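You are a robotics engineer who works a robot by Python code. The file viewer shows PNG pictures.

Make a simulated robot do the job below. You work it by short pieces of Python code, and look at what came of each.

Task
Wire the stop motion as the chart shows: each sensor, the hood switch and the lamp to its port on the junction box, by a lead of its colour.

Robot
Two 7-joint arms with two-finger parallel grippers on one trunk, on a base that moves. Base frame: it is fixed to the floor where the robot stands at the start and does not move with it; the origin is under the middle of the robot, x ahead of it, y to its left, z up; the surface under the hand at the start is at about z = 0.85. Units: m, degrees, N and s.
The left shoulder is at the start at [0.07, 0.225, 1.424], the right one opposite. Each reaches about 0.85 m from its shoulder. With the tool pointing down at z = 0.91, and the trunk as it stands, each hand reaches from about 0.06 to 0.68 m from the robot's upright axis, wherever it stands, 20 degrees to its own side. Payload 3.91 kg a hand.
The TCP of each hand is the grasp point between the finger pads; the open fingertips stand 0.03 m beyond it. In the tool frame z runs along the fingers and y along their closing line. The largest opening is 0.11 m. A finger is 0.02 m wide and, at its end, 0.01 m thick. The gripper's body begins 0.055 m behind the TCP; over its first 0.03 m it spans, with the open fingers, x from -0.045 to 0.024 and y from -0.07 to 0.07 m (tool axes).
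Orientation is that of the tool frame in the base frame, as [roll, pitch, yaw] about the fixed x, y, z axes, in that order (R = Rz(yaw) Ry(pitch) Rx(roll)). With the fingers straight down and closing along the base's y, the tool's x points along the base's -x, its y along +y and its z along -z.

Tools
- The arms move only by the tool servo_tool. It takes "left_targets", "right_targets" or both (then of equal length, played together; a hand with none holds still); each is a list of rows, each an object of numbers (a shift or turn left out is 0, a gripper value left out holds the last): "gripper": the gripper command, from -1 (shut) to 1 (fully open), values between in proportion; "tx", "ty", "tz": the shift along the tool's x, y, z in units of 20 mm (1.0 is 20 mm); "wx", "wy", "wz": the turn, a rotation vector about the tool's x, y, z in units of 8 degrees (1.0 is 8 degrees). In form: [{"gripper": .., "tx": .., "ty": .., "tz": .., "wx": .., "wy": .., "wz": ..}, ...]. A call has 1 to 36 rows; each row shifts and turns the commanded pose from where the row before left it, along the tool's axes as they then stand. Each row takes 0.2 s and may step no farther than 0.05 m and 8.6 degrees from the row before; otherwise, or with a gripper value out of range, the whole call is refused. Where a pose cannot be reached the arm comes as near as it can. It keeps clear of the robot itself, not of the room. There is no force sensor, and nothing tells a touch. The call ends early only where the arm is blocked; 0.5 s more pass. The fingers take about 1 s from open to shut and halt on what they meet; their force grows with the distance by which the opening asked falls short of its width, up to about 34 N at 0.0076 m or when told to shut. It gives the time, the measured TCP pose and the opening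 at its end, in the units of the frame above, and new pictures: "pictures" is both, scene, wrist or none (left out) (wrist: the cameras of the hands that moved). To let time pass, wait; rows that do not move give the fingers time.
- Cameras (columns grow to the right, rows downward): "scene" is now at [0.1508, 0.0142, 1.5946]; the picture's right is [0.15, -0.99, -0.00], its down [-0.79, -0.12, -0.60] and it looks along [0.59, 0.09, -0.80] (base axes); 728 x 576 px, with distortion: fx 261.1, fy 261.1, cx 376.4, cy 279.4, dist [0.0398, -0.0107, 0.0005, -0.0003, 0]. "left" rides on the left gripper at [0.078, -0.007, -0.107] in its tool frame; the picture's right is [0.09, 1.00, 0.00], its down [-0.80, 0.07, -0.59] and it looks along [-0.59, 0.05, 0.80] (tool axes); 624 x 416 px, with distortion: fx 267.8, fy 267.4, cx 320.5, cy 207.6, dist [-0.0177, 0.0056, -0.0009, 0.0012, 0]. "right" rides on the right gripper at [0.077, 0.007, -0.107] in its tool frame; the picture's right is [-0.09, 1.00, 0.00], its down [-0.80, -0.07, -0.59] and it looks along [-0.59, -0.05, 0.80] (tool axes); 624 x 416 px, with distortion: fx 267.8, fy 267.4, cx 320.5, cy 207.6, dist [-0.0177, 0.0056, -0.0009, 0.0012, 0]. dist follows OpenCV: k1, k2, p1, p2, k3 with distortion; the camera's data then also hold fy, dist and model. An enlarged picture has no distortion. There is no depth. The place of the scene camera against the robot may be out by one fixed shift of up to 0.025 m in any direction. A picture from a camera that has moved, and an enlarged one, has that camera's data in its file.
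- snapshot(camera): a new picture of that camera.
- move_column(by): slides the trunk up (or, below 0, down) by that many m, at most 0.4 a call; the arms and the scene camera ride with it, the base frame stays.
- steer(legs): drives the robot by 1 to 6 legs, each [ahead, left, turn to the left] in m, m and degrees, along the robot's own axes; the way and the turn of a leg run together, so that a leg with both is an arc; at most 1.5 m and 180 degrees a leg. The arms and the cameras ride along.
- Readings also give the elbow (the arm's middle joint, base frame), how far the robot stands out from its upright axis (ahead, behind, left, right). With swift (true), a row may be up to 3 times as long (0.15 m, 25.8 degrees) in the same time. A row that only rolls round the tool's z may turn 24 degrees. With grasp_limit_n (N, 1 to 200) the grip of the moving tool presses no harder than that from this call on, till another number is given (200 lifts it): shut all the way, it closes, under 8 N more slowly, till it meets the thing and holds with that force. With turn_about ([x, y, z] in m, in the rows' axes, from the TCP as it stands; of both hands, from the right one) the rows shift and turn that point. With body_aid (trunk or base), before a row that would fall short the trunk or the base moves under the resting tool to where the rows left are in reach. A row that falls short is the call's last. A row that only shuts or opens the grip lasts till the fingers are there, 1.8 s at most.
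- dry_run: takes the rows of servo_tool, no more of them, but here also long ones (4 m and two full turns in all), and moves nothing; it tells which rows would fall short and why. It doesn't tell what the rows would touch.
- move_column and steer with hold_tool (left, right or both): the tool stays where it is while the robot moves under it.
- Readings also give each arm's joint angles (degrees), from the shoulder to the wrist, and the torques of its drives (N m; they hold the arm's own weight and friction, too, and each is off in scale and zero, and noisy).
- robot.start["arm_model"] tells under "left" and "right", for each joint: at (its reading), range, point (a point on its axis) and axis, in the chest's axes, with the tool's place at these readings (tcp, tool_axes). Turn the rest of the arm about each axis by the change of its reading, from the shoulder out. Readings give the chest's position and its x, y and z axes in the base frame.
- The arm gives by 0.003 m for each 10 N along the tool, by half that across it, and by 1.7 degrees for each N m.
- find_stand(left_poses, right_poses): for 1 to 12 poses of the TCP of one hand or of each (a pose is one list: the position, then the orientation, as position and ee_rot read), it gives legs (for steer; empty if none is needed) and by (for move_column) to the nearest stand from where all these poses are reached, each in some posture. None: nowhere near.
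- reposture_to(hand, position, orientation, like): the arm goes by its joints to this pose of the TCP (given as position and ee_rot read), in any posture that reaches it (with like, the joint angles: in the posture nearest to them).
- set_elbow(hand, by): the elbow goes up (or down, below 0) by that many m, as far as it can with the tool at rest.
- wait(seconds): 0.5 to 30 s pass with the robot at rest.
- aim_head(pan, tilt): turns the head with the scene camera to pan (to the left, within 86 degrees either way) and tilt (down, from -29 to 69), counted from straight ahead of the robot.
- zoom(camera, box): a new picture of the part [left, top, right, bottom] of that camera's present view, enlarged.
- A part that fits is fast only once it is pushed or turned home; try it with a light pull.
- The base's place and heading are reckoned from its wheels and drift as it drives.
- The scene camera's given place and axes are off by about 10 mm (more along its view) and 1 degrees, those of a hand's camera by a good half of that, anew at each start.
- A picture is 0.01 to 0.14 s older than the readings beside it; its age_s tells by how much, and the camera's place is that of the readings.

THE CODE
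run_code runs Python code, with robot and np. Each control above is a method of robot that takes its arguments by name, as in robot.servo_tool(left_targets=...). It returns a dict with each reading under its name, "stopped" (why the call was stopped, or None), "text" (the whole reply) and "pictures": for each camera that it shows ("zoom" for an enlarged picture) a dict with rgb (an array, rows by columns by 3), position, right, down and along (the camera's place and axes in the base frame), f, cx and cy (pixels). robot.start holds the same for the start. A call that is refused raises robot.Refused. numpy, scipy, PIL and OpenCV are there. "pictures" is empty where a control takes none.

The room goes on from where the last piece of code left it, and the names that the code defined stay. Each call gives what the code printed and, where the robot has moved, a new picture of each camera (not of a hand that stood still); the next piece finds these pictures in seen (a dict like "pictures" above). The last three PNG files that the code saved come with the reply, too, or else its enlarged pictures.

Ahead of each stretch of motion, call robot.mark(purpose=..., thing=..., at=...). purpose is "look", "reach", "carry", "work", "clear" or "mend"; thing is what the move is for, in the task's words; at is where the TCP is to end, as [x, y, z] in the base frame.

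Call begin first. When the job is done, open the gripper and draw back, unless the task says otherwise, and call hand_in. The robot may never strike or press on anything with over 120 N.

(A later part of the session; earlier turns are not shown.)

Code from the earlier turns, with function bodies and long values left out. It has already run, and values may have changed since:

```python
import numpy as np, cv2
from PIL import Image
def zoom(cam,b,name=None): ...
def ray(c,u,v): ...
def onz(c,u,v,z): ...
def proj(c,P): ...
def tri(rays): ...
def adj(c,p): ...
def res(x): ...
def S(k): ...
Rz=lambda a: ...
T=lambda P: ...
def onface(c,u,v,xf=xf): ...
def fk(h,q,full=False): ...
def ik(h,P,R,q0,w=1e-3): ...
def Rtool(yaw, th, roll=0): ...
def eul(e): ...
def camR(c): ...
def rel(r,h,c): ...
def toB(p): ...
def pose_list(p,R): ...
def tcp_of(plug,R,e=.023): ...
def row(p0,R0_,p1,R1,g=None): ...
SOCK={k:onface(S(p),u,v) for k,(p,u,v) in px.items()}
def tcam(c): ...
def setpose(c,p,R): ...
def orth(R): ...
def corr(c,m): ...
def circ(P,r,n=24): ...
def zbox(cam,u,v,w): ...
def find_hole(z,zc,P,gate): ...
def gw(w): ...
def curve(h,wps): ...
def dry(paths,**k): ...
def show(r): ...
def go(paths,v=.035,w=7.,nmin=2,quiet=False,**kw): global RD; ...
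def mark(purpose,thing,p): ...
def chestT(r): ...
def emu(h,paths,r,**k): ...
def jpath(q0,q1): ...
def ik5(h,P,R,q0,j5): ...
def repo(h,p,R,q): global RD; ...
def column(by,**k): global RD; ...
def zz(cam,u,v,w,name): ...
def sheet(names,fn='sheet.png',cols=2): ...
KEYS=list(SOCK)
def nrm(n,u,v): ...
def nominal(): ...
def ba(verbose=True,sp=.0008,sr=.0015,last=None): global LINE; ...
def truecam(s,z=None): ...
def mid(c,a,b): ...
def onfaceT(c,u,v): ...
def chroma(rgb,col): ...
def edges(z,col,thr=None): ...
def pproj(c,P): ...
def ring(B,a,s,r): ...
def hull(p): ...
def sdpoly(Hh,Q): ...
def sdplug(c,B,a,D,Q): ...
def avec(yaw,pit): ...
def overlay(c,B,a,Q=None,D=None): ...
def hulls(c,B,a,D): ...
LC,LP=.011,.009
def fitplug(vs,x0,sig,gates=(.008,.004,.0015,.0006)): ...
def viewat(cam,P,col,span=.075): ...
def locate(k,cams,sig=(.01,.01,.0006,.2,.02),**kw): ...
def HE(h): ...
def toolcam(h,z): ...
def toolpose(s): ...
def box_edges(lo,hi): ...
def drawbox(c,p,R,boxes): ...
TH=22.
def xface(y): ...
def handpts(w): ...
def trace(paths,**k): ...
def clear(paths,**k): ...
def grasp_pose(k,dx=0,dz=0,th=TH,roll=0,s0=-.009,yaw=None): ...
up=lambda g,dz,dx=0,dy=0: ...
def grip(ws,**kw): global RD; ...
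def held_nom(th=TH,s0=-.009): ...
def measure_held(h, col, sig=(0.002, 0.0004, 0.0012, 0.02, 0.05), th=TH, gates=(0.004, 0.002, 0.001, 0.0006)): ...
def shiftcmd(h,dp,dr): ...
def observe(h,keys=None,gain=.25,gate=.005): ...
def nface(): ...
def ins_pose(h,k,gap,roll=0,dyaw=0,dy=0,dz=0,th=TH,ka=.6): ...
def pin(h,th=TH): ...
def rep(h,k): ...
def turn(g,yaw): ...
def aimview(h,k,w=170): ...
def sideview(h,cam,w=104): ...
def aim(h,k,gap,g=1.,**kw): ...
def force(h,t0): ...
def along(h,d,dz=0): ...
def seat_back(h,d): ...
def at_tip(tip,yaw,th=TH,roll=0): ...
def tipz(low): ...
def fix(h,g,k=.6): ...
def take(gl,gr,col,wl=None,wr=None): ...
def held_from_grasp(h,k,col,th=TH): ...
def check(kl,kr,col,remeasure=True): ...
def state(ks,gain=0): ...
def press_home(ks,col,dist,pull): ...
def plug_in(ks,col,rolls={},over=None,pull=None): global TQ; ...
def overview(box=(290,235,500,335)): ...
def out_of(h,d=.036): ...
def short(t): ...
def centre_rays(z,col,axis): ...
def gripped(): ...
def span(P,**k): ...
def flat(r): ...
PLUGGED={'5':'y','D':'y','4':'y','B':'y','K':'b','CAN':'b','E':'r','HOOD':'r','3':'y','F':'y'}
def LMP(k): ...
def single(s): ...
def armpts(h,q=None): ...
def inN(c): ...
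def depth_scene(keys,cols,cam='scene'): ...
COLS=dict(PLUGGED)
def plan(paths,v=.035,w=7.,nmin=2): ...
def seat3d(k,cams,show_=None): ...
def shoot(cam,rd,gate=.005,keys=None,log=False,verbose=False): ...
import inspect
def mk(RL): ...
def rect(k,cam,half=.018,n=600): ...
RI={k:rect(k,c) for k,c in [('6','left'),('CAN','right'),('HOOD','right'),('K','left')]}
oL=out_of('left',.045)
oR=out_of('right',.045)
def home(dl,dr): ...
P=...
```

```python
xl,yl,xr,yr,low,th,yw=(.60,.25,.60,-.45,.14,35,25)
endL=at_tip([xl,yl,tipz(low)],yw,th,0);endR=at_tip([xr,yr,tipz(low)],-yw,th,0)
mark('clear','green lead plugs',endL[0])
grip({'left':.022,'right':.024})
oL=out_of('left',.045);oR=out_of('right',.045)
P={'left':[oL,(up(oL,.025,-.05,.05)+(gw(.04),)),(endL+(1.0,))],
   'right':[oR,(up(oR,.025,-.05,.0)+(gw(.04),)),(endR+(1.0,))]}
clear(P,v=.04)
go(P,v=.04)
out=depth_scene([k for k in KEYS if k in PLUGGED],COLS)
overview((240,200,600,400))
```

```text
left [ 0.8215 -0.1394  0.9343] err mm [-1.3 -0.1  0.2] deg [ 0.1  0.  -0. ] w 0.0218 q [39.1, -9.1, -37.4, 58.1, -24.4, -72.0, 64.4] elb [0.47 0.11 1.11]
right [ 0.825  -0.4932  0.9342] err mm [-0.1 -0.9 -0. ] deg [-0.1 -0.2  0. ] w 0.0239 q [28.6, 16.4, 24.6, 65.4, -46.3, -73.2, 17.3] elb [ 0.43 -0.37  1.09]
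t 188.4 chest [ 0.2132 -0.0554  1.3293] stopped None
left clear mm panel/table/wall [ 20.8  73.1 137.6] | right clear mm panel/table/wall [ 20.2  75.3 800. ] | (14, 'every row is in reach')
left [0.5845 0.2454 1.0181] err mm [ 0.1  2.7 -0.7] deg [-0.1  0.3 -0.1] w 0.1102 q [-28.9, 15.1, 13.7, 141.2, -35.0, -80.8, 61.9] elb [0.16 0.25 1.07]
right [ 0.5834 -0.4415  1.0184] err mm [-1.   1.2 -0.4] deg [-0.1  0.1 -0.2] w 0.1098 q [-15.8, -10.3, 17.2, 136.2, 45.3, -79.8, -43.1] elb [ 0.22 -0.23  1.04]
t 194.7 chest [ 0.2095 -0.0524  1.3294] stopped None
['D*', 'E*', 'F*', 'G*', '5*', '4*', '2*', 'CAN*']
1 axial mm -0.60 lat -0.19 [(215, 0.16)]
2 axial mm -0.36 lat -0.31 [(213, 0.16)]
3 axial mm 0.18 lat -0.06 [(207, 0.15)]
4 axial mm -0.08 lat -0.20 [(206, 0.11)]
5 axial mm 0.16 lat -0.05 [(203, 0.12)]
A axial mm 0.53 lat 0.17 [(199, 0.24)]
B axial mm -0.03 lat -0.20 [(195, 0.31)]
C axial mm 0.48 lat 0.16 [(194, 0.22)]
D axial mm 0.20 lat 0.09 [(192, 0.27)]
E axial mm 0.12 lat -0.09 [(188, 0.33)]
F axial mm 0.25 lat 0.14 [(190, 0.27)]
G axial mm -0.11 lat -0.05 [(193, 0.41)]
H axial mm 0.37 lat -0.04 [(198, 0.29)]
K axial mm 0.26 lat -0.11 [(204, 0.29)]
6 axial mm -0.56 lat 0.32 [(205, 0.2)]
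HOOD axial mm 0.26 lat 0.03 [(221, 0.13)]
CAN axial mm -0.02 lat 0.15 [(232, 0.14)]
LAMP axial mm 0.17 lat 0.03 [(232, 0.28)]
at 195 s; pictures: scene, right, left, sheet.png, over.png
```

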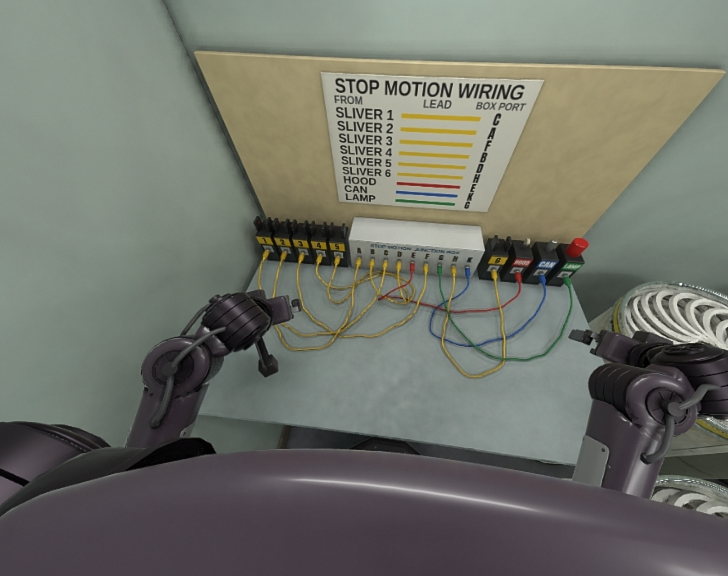

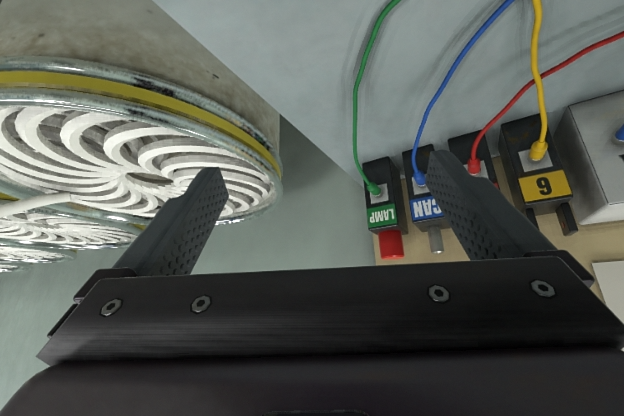

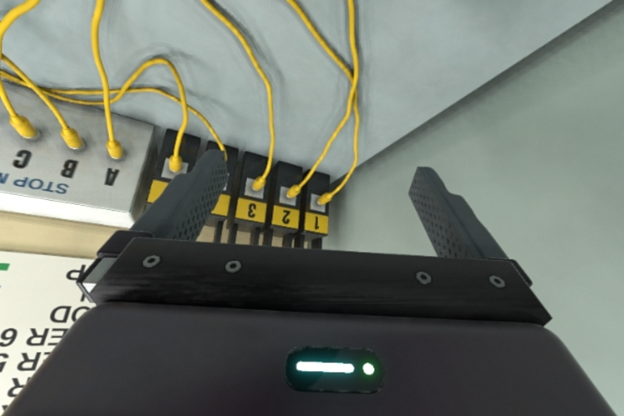

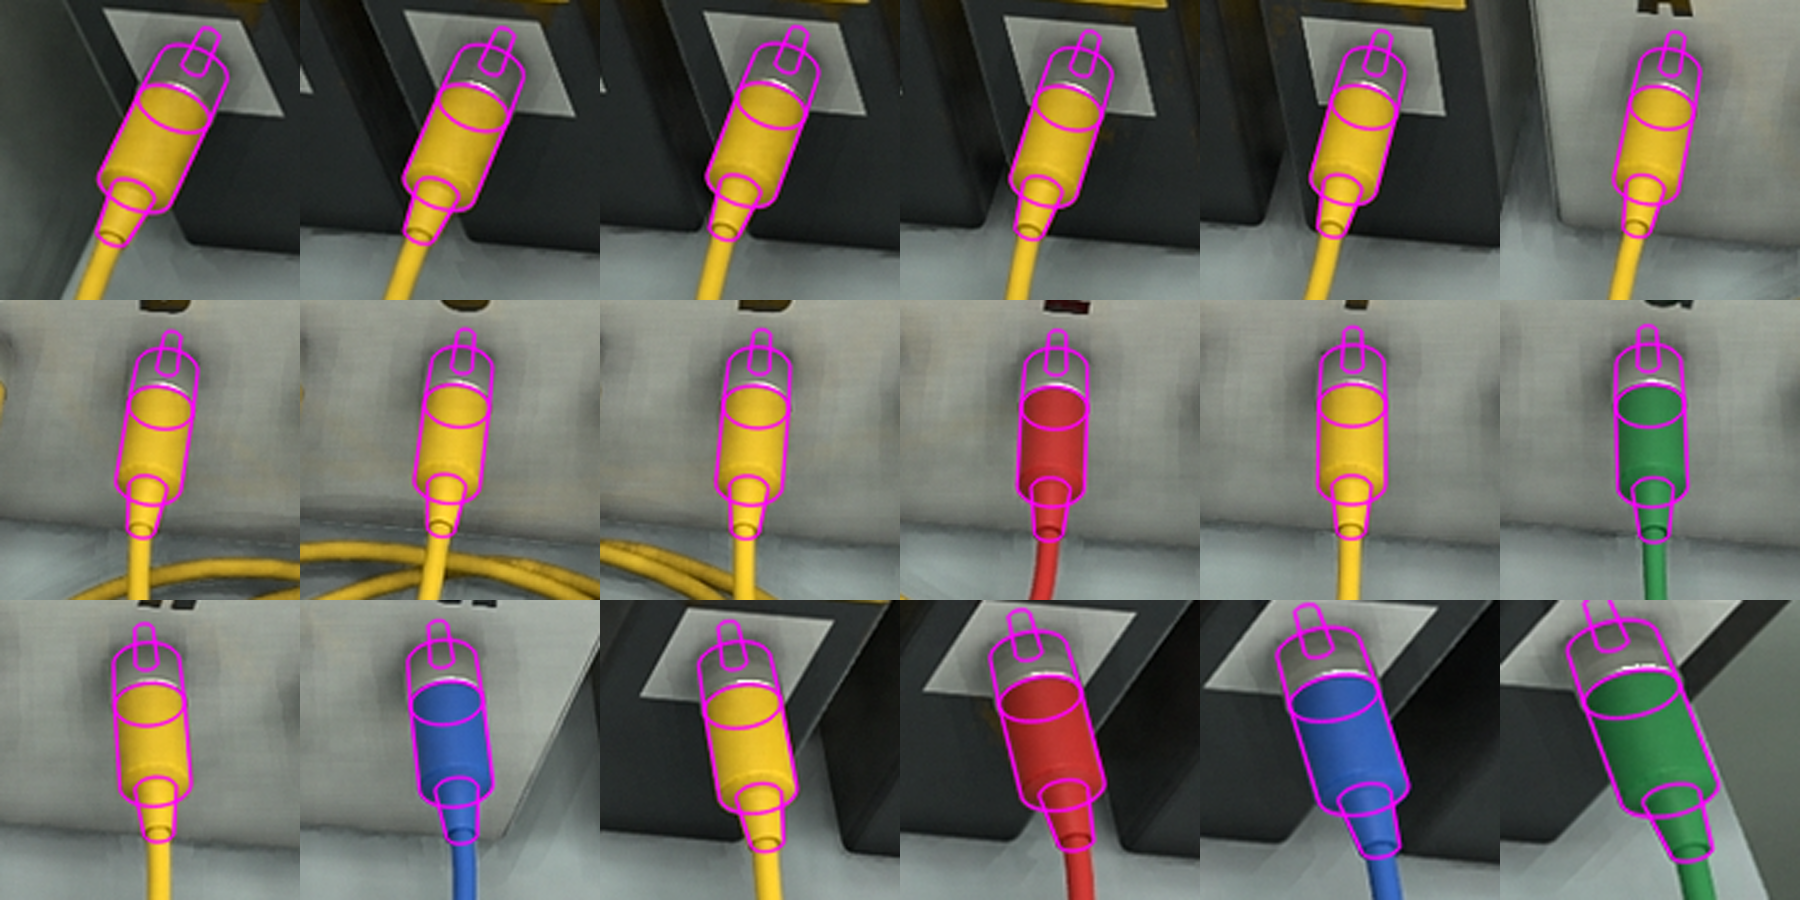

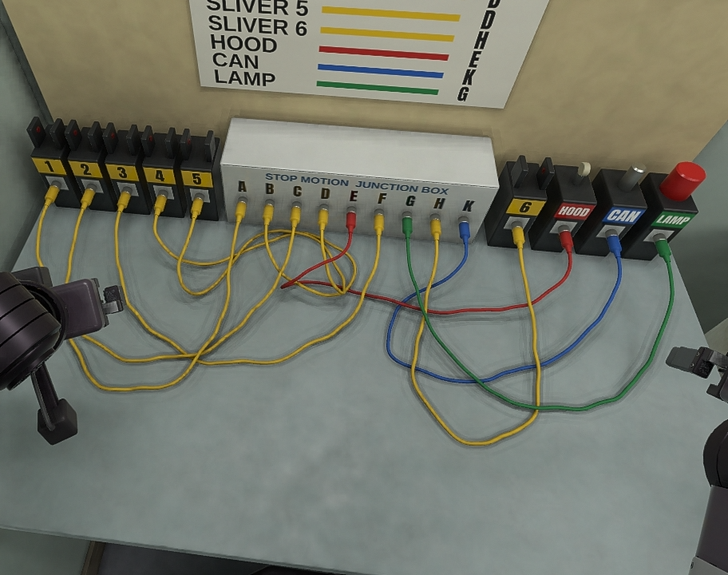

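```python
Image.fromarray(robot.zoom(camera='scene',box=[305,55,555,225])['pictures']['zoom']['rgb']).save('chart.png')
a=robot.zoom(camera='scene',box=[300,235,445,350])['pictures']['zoom']['rgb']
b=robot.zoom(camera='scene',box=[245,235,390,360])['pictures']['zoom']['rgb']
hh=min(a.shape[0],b.shape[0])
Image.fromarray(np.hstack([b[:hh],a[:hh]])).save('trace.png')
observe('left',gain=0);observe('right',gain=0)
ims=[rect(k,'left',n=400) for k in ['1','2','3','5']]+[rect(k,'scene',n=400) for k in ['1','2','3','5']]+[rect(k,'right',n=400) for k in ['6','LAMP']]+[rect(k,'scene',n=400) for k in ['6','LAMP']]
Image.fromarray(np.vstack([np.hstack(ims[i:i+4]) for i in (0,4,8)])).save('rect.png')
```

```text
left sees ['5*', '3*', 'A*', 'B*'] e [-1.3 -0.3 -0.2] cost 3.3 tool-cmd [ 1.3  2.1 -1.6] [-0.1   0.31 -0.17]
right sees ['HOOD*', 'CAN*'] e [-0.1 -0.1 -1.2] cost 1.7 tool-cmd [-1.2  1.   0.3] [-0.13  0.06 -0.24]
at 195 s; pictures: chart.png, trace.png, rect.png
```

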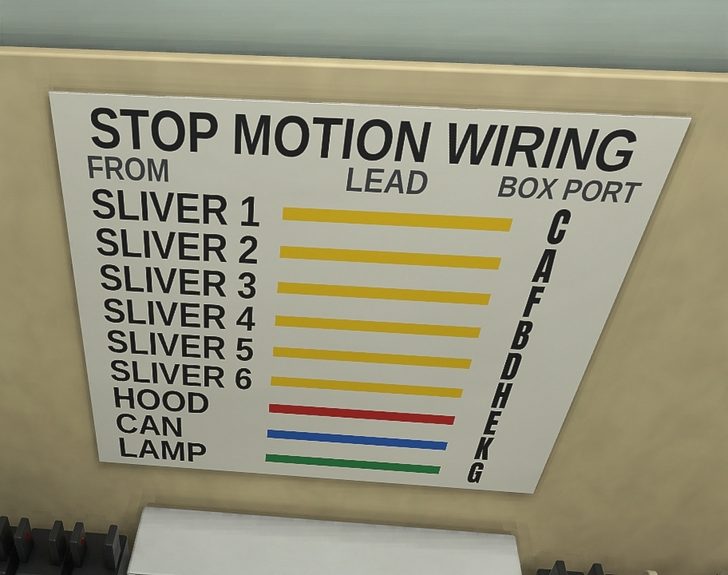

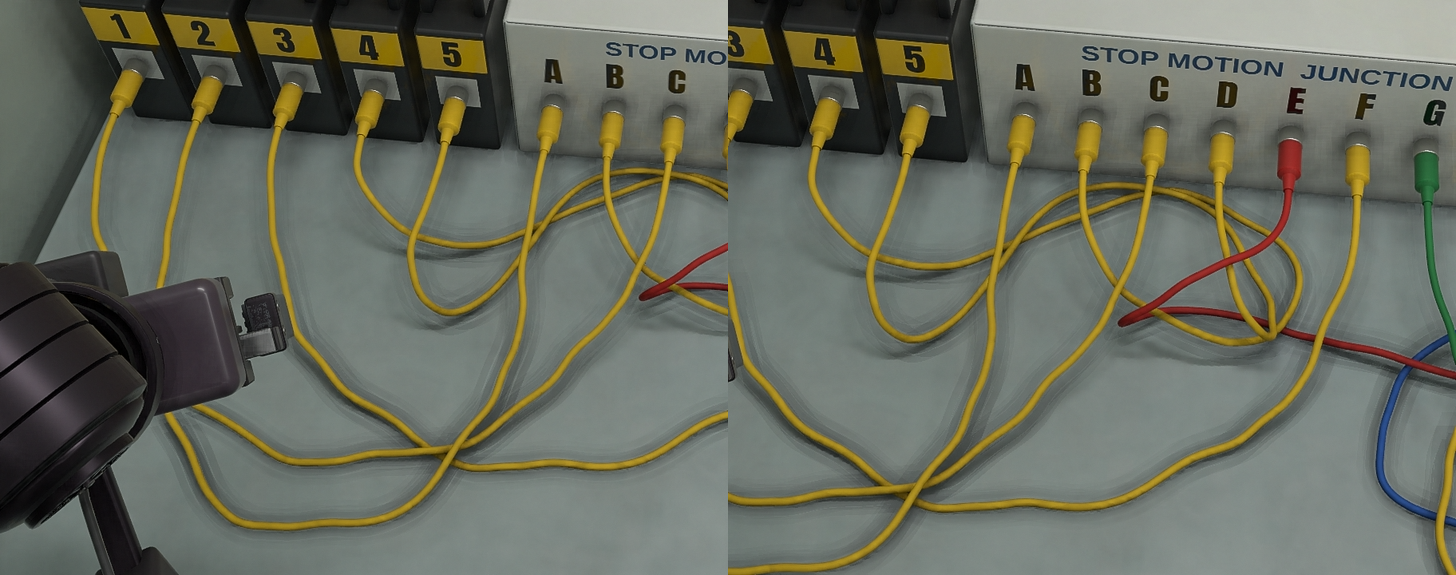

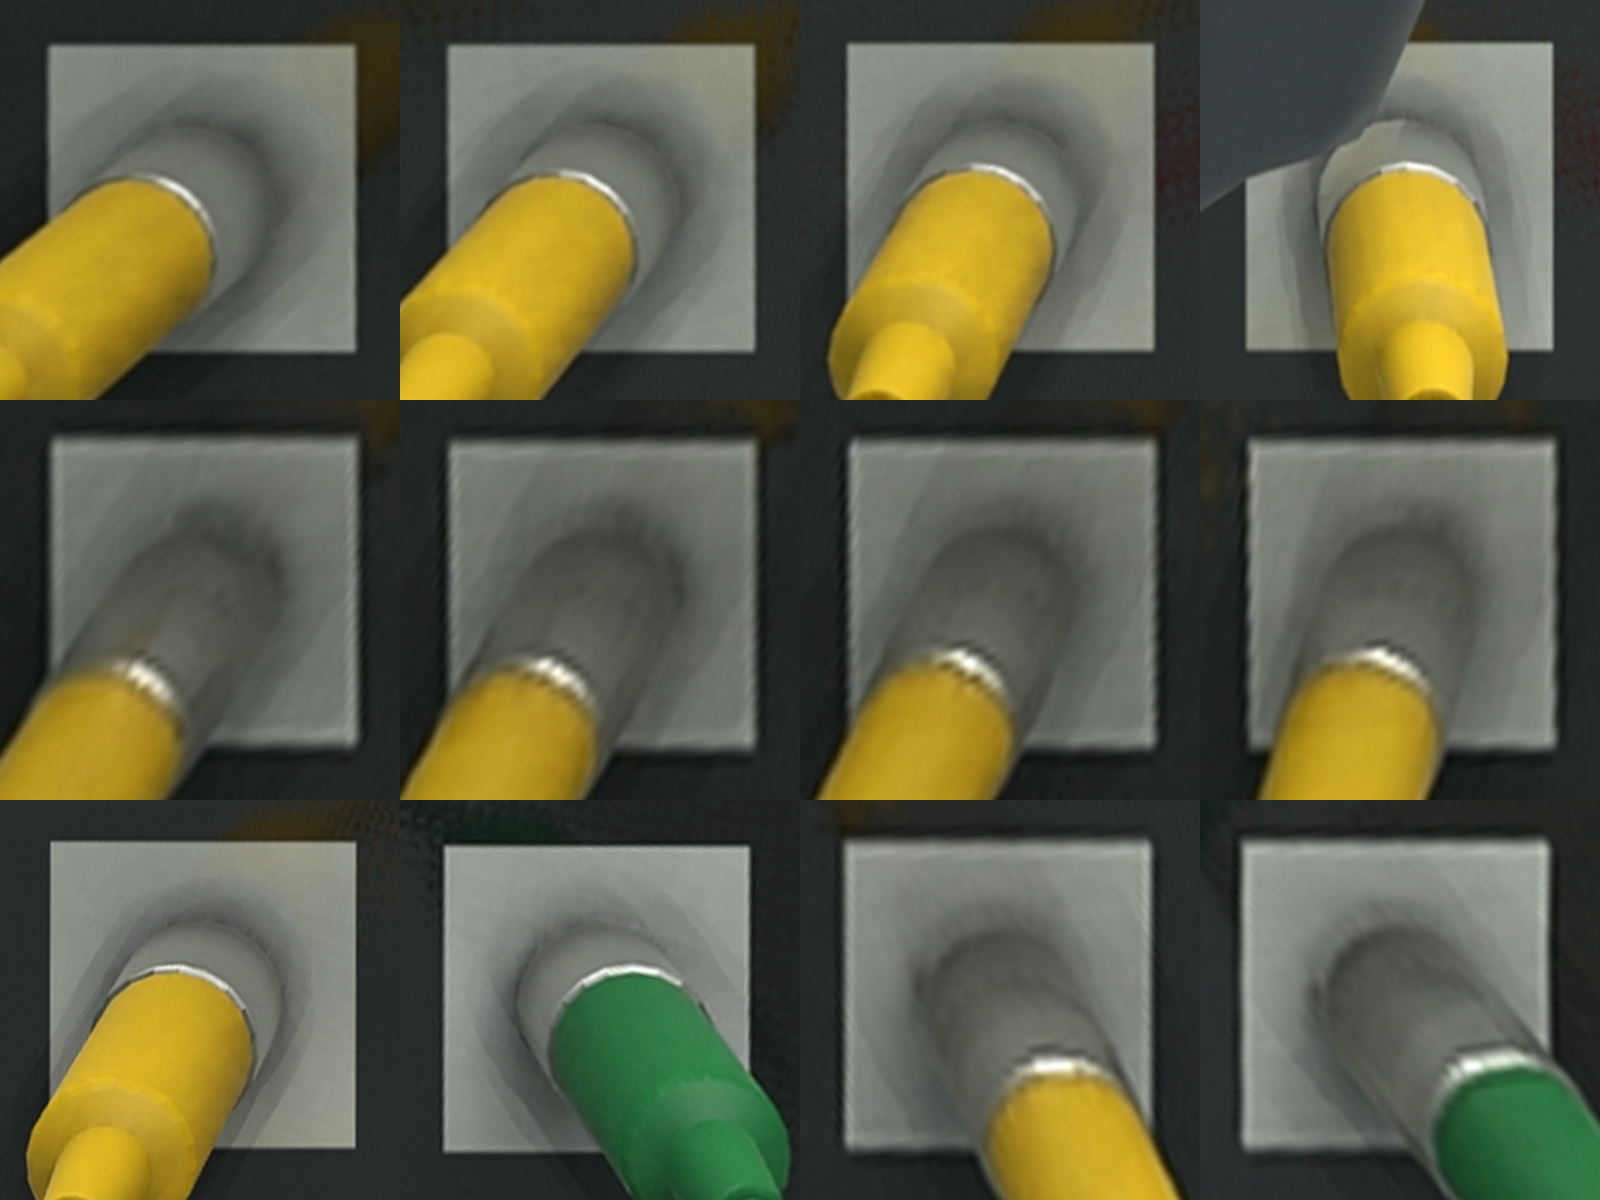

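```python
observe('scene',gain=0)
for k in ['1','2','3','5','A','B']: seat3d(k,['left','scene'])
for k in ['6','LAMP']: seat3d(k,['right','scene'])
```

```text
1 B off mm [ 0.28  0.41 -0.69] yaw/pitch [-0.9  2.5] [(344, 0.33), (648, 0.12)]
2 B off mm [ 0.23  0.08 -0.38] yaw/pitch [-0.4  2.3] [(341, 0.34), (651, 0.1)]
3 B off mm [ 0.48  0.01 -0.13] yaw/pitch [-0.4  1.6] [(332, 0.22), (630, 0.19)]
5 B off mm [ 0.28 -0.01  0.08] yaw/pitch [-0.1  1.9] [(350, 0.24), (615, 0.16)]
A B off mm [0.18 0.13 0.32] yaw/pitch [-0.1  0.3] [(422, 0.39), (600, 0.24)]
B B off mm [ 0.05 -0.01  0.04] yaw/pitch [0.7 1.8] [(527, 0.43), (591, 0.32)]
6 B off mm [ 0.17 -0.18 -0.19] yaw/pitch [-0.5  2.7] [(470, 0.35), (627, 0.25)]
LAMP B off mm [ 0.2   0.02 -0.26] yaw/pitch [-0.3 -0.3] [(328, 0.57), (729, 0.28)]
at 195 s; pictures: 1723_zoom.png, 1724_zoom.png, 1725_zoom.png
```

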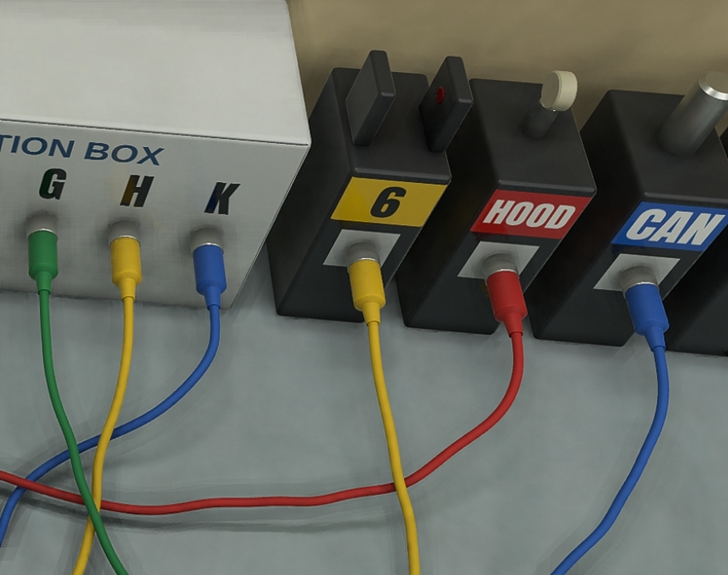

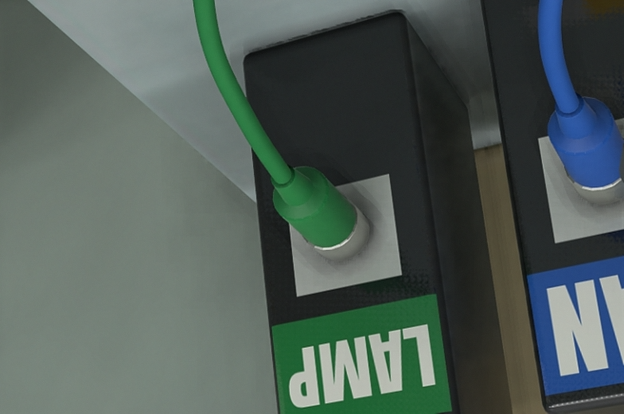

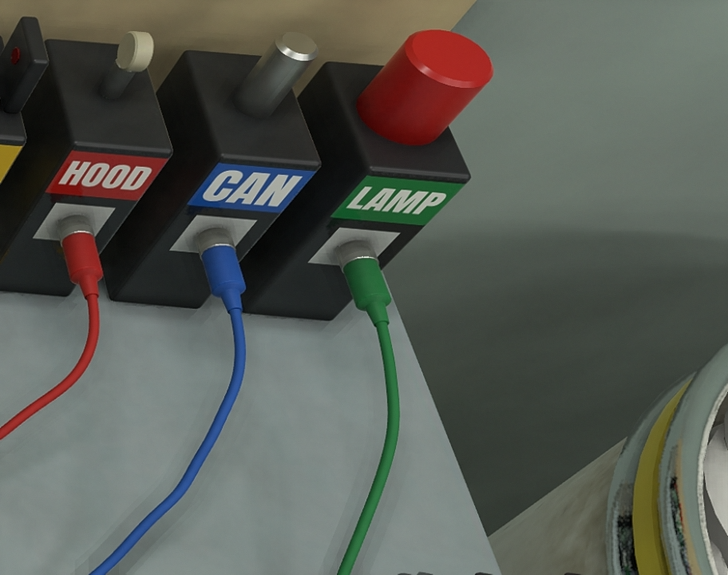

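Request:
hand_in()

```text
Handed in.
```

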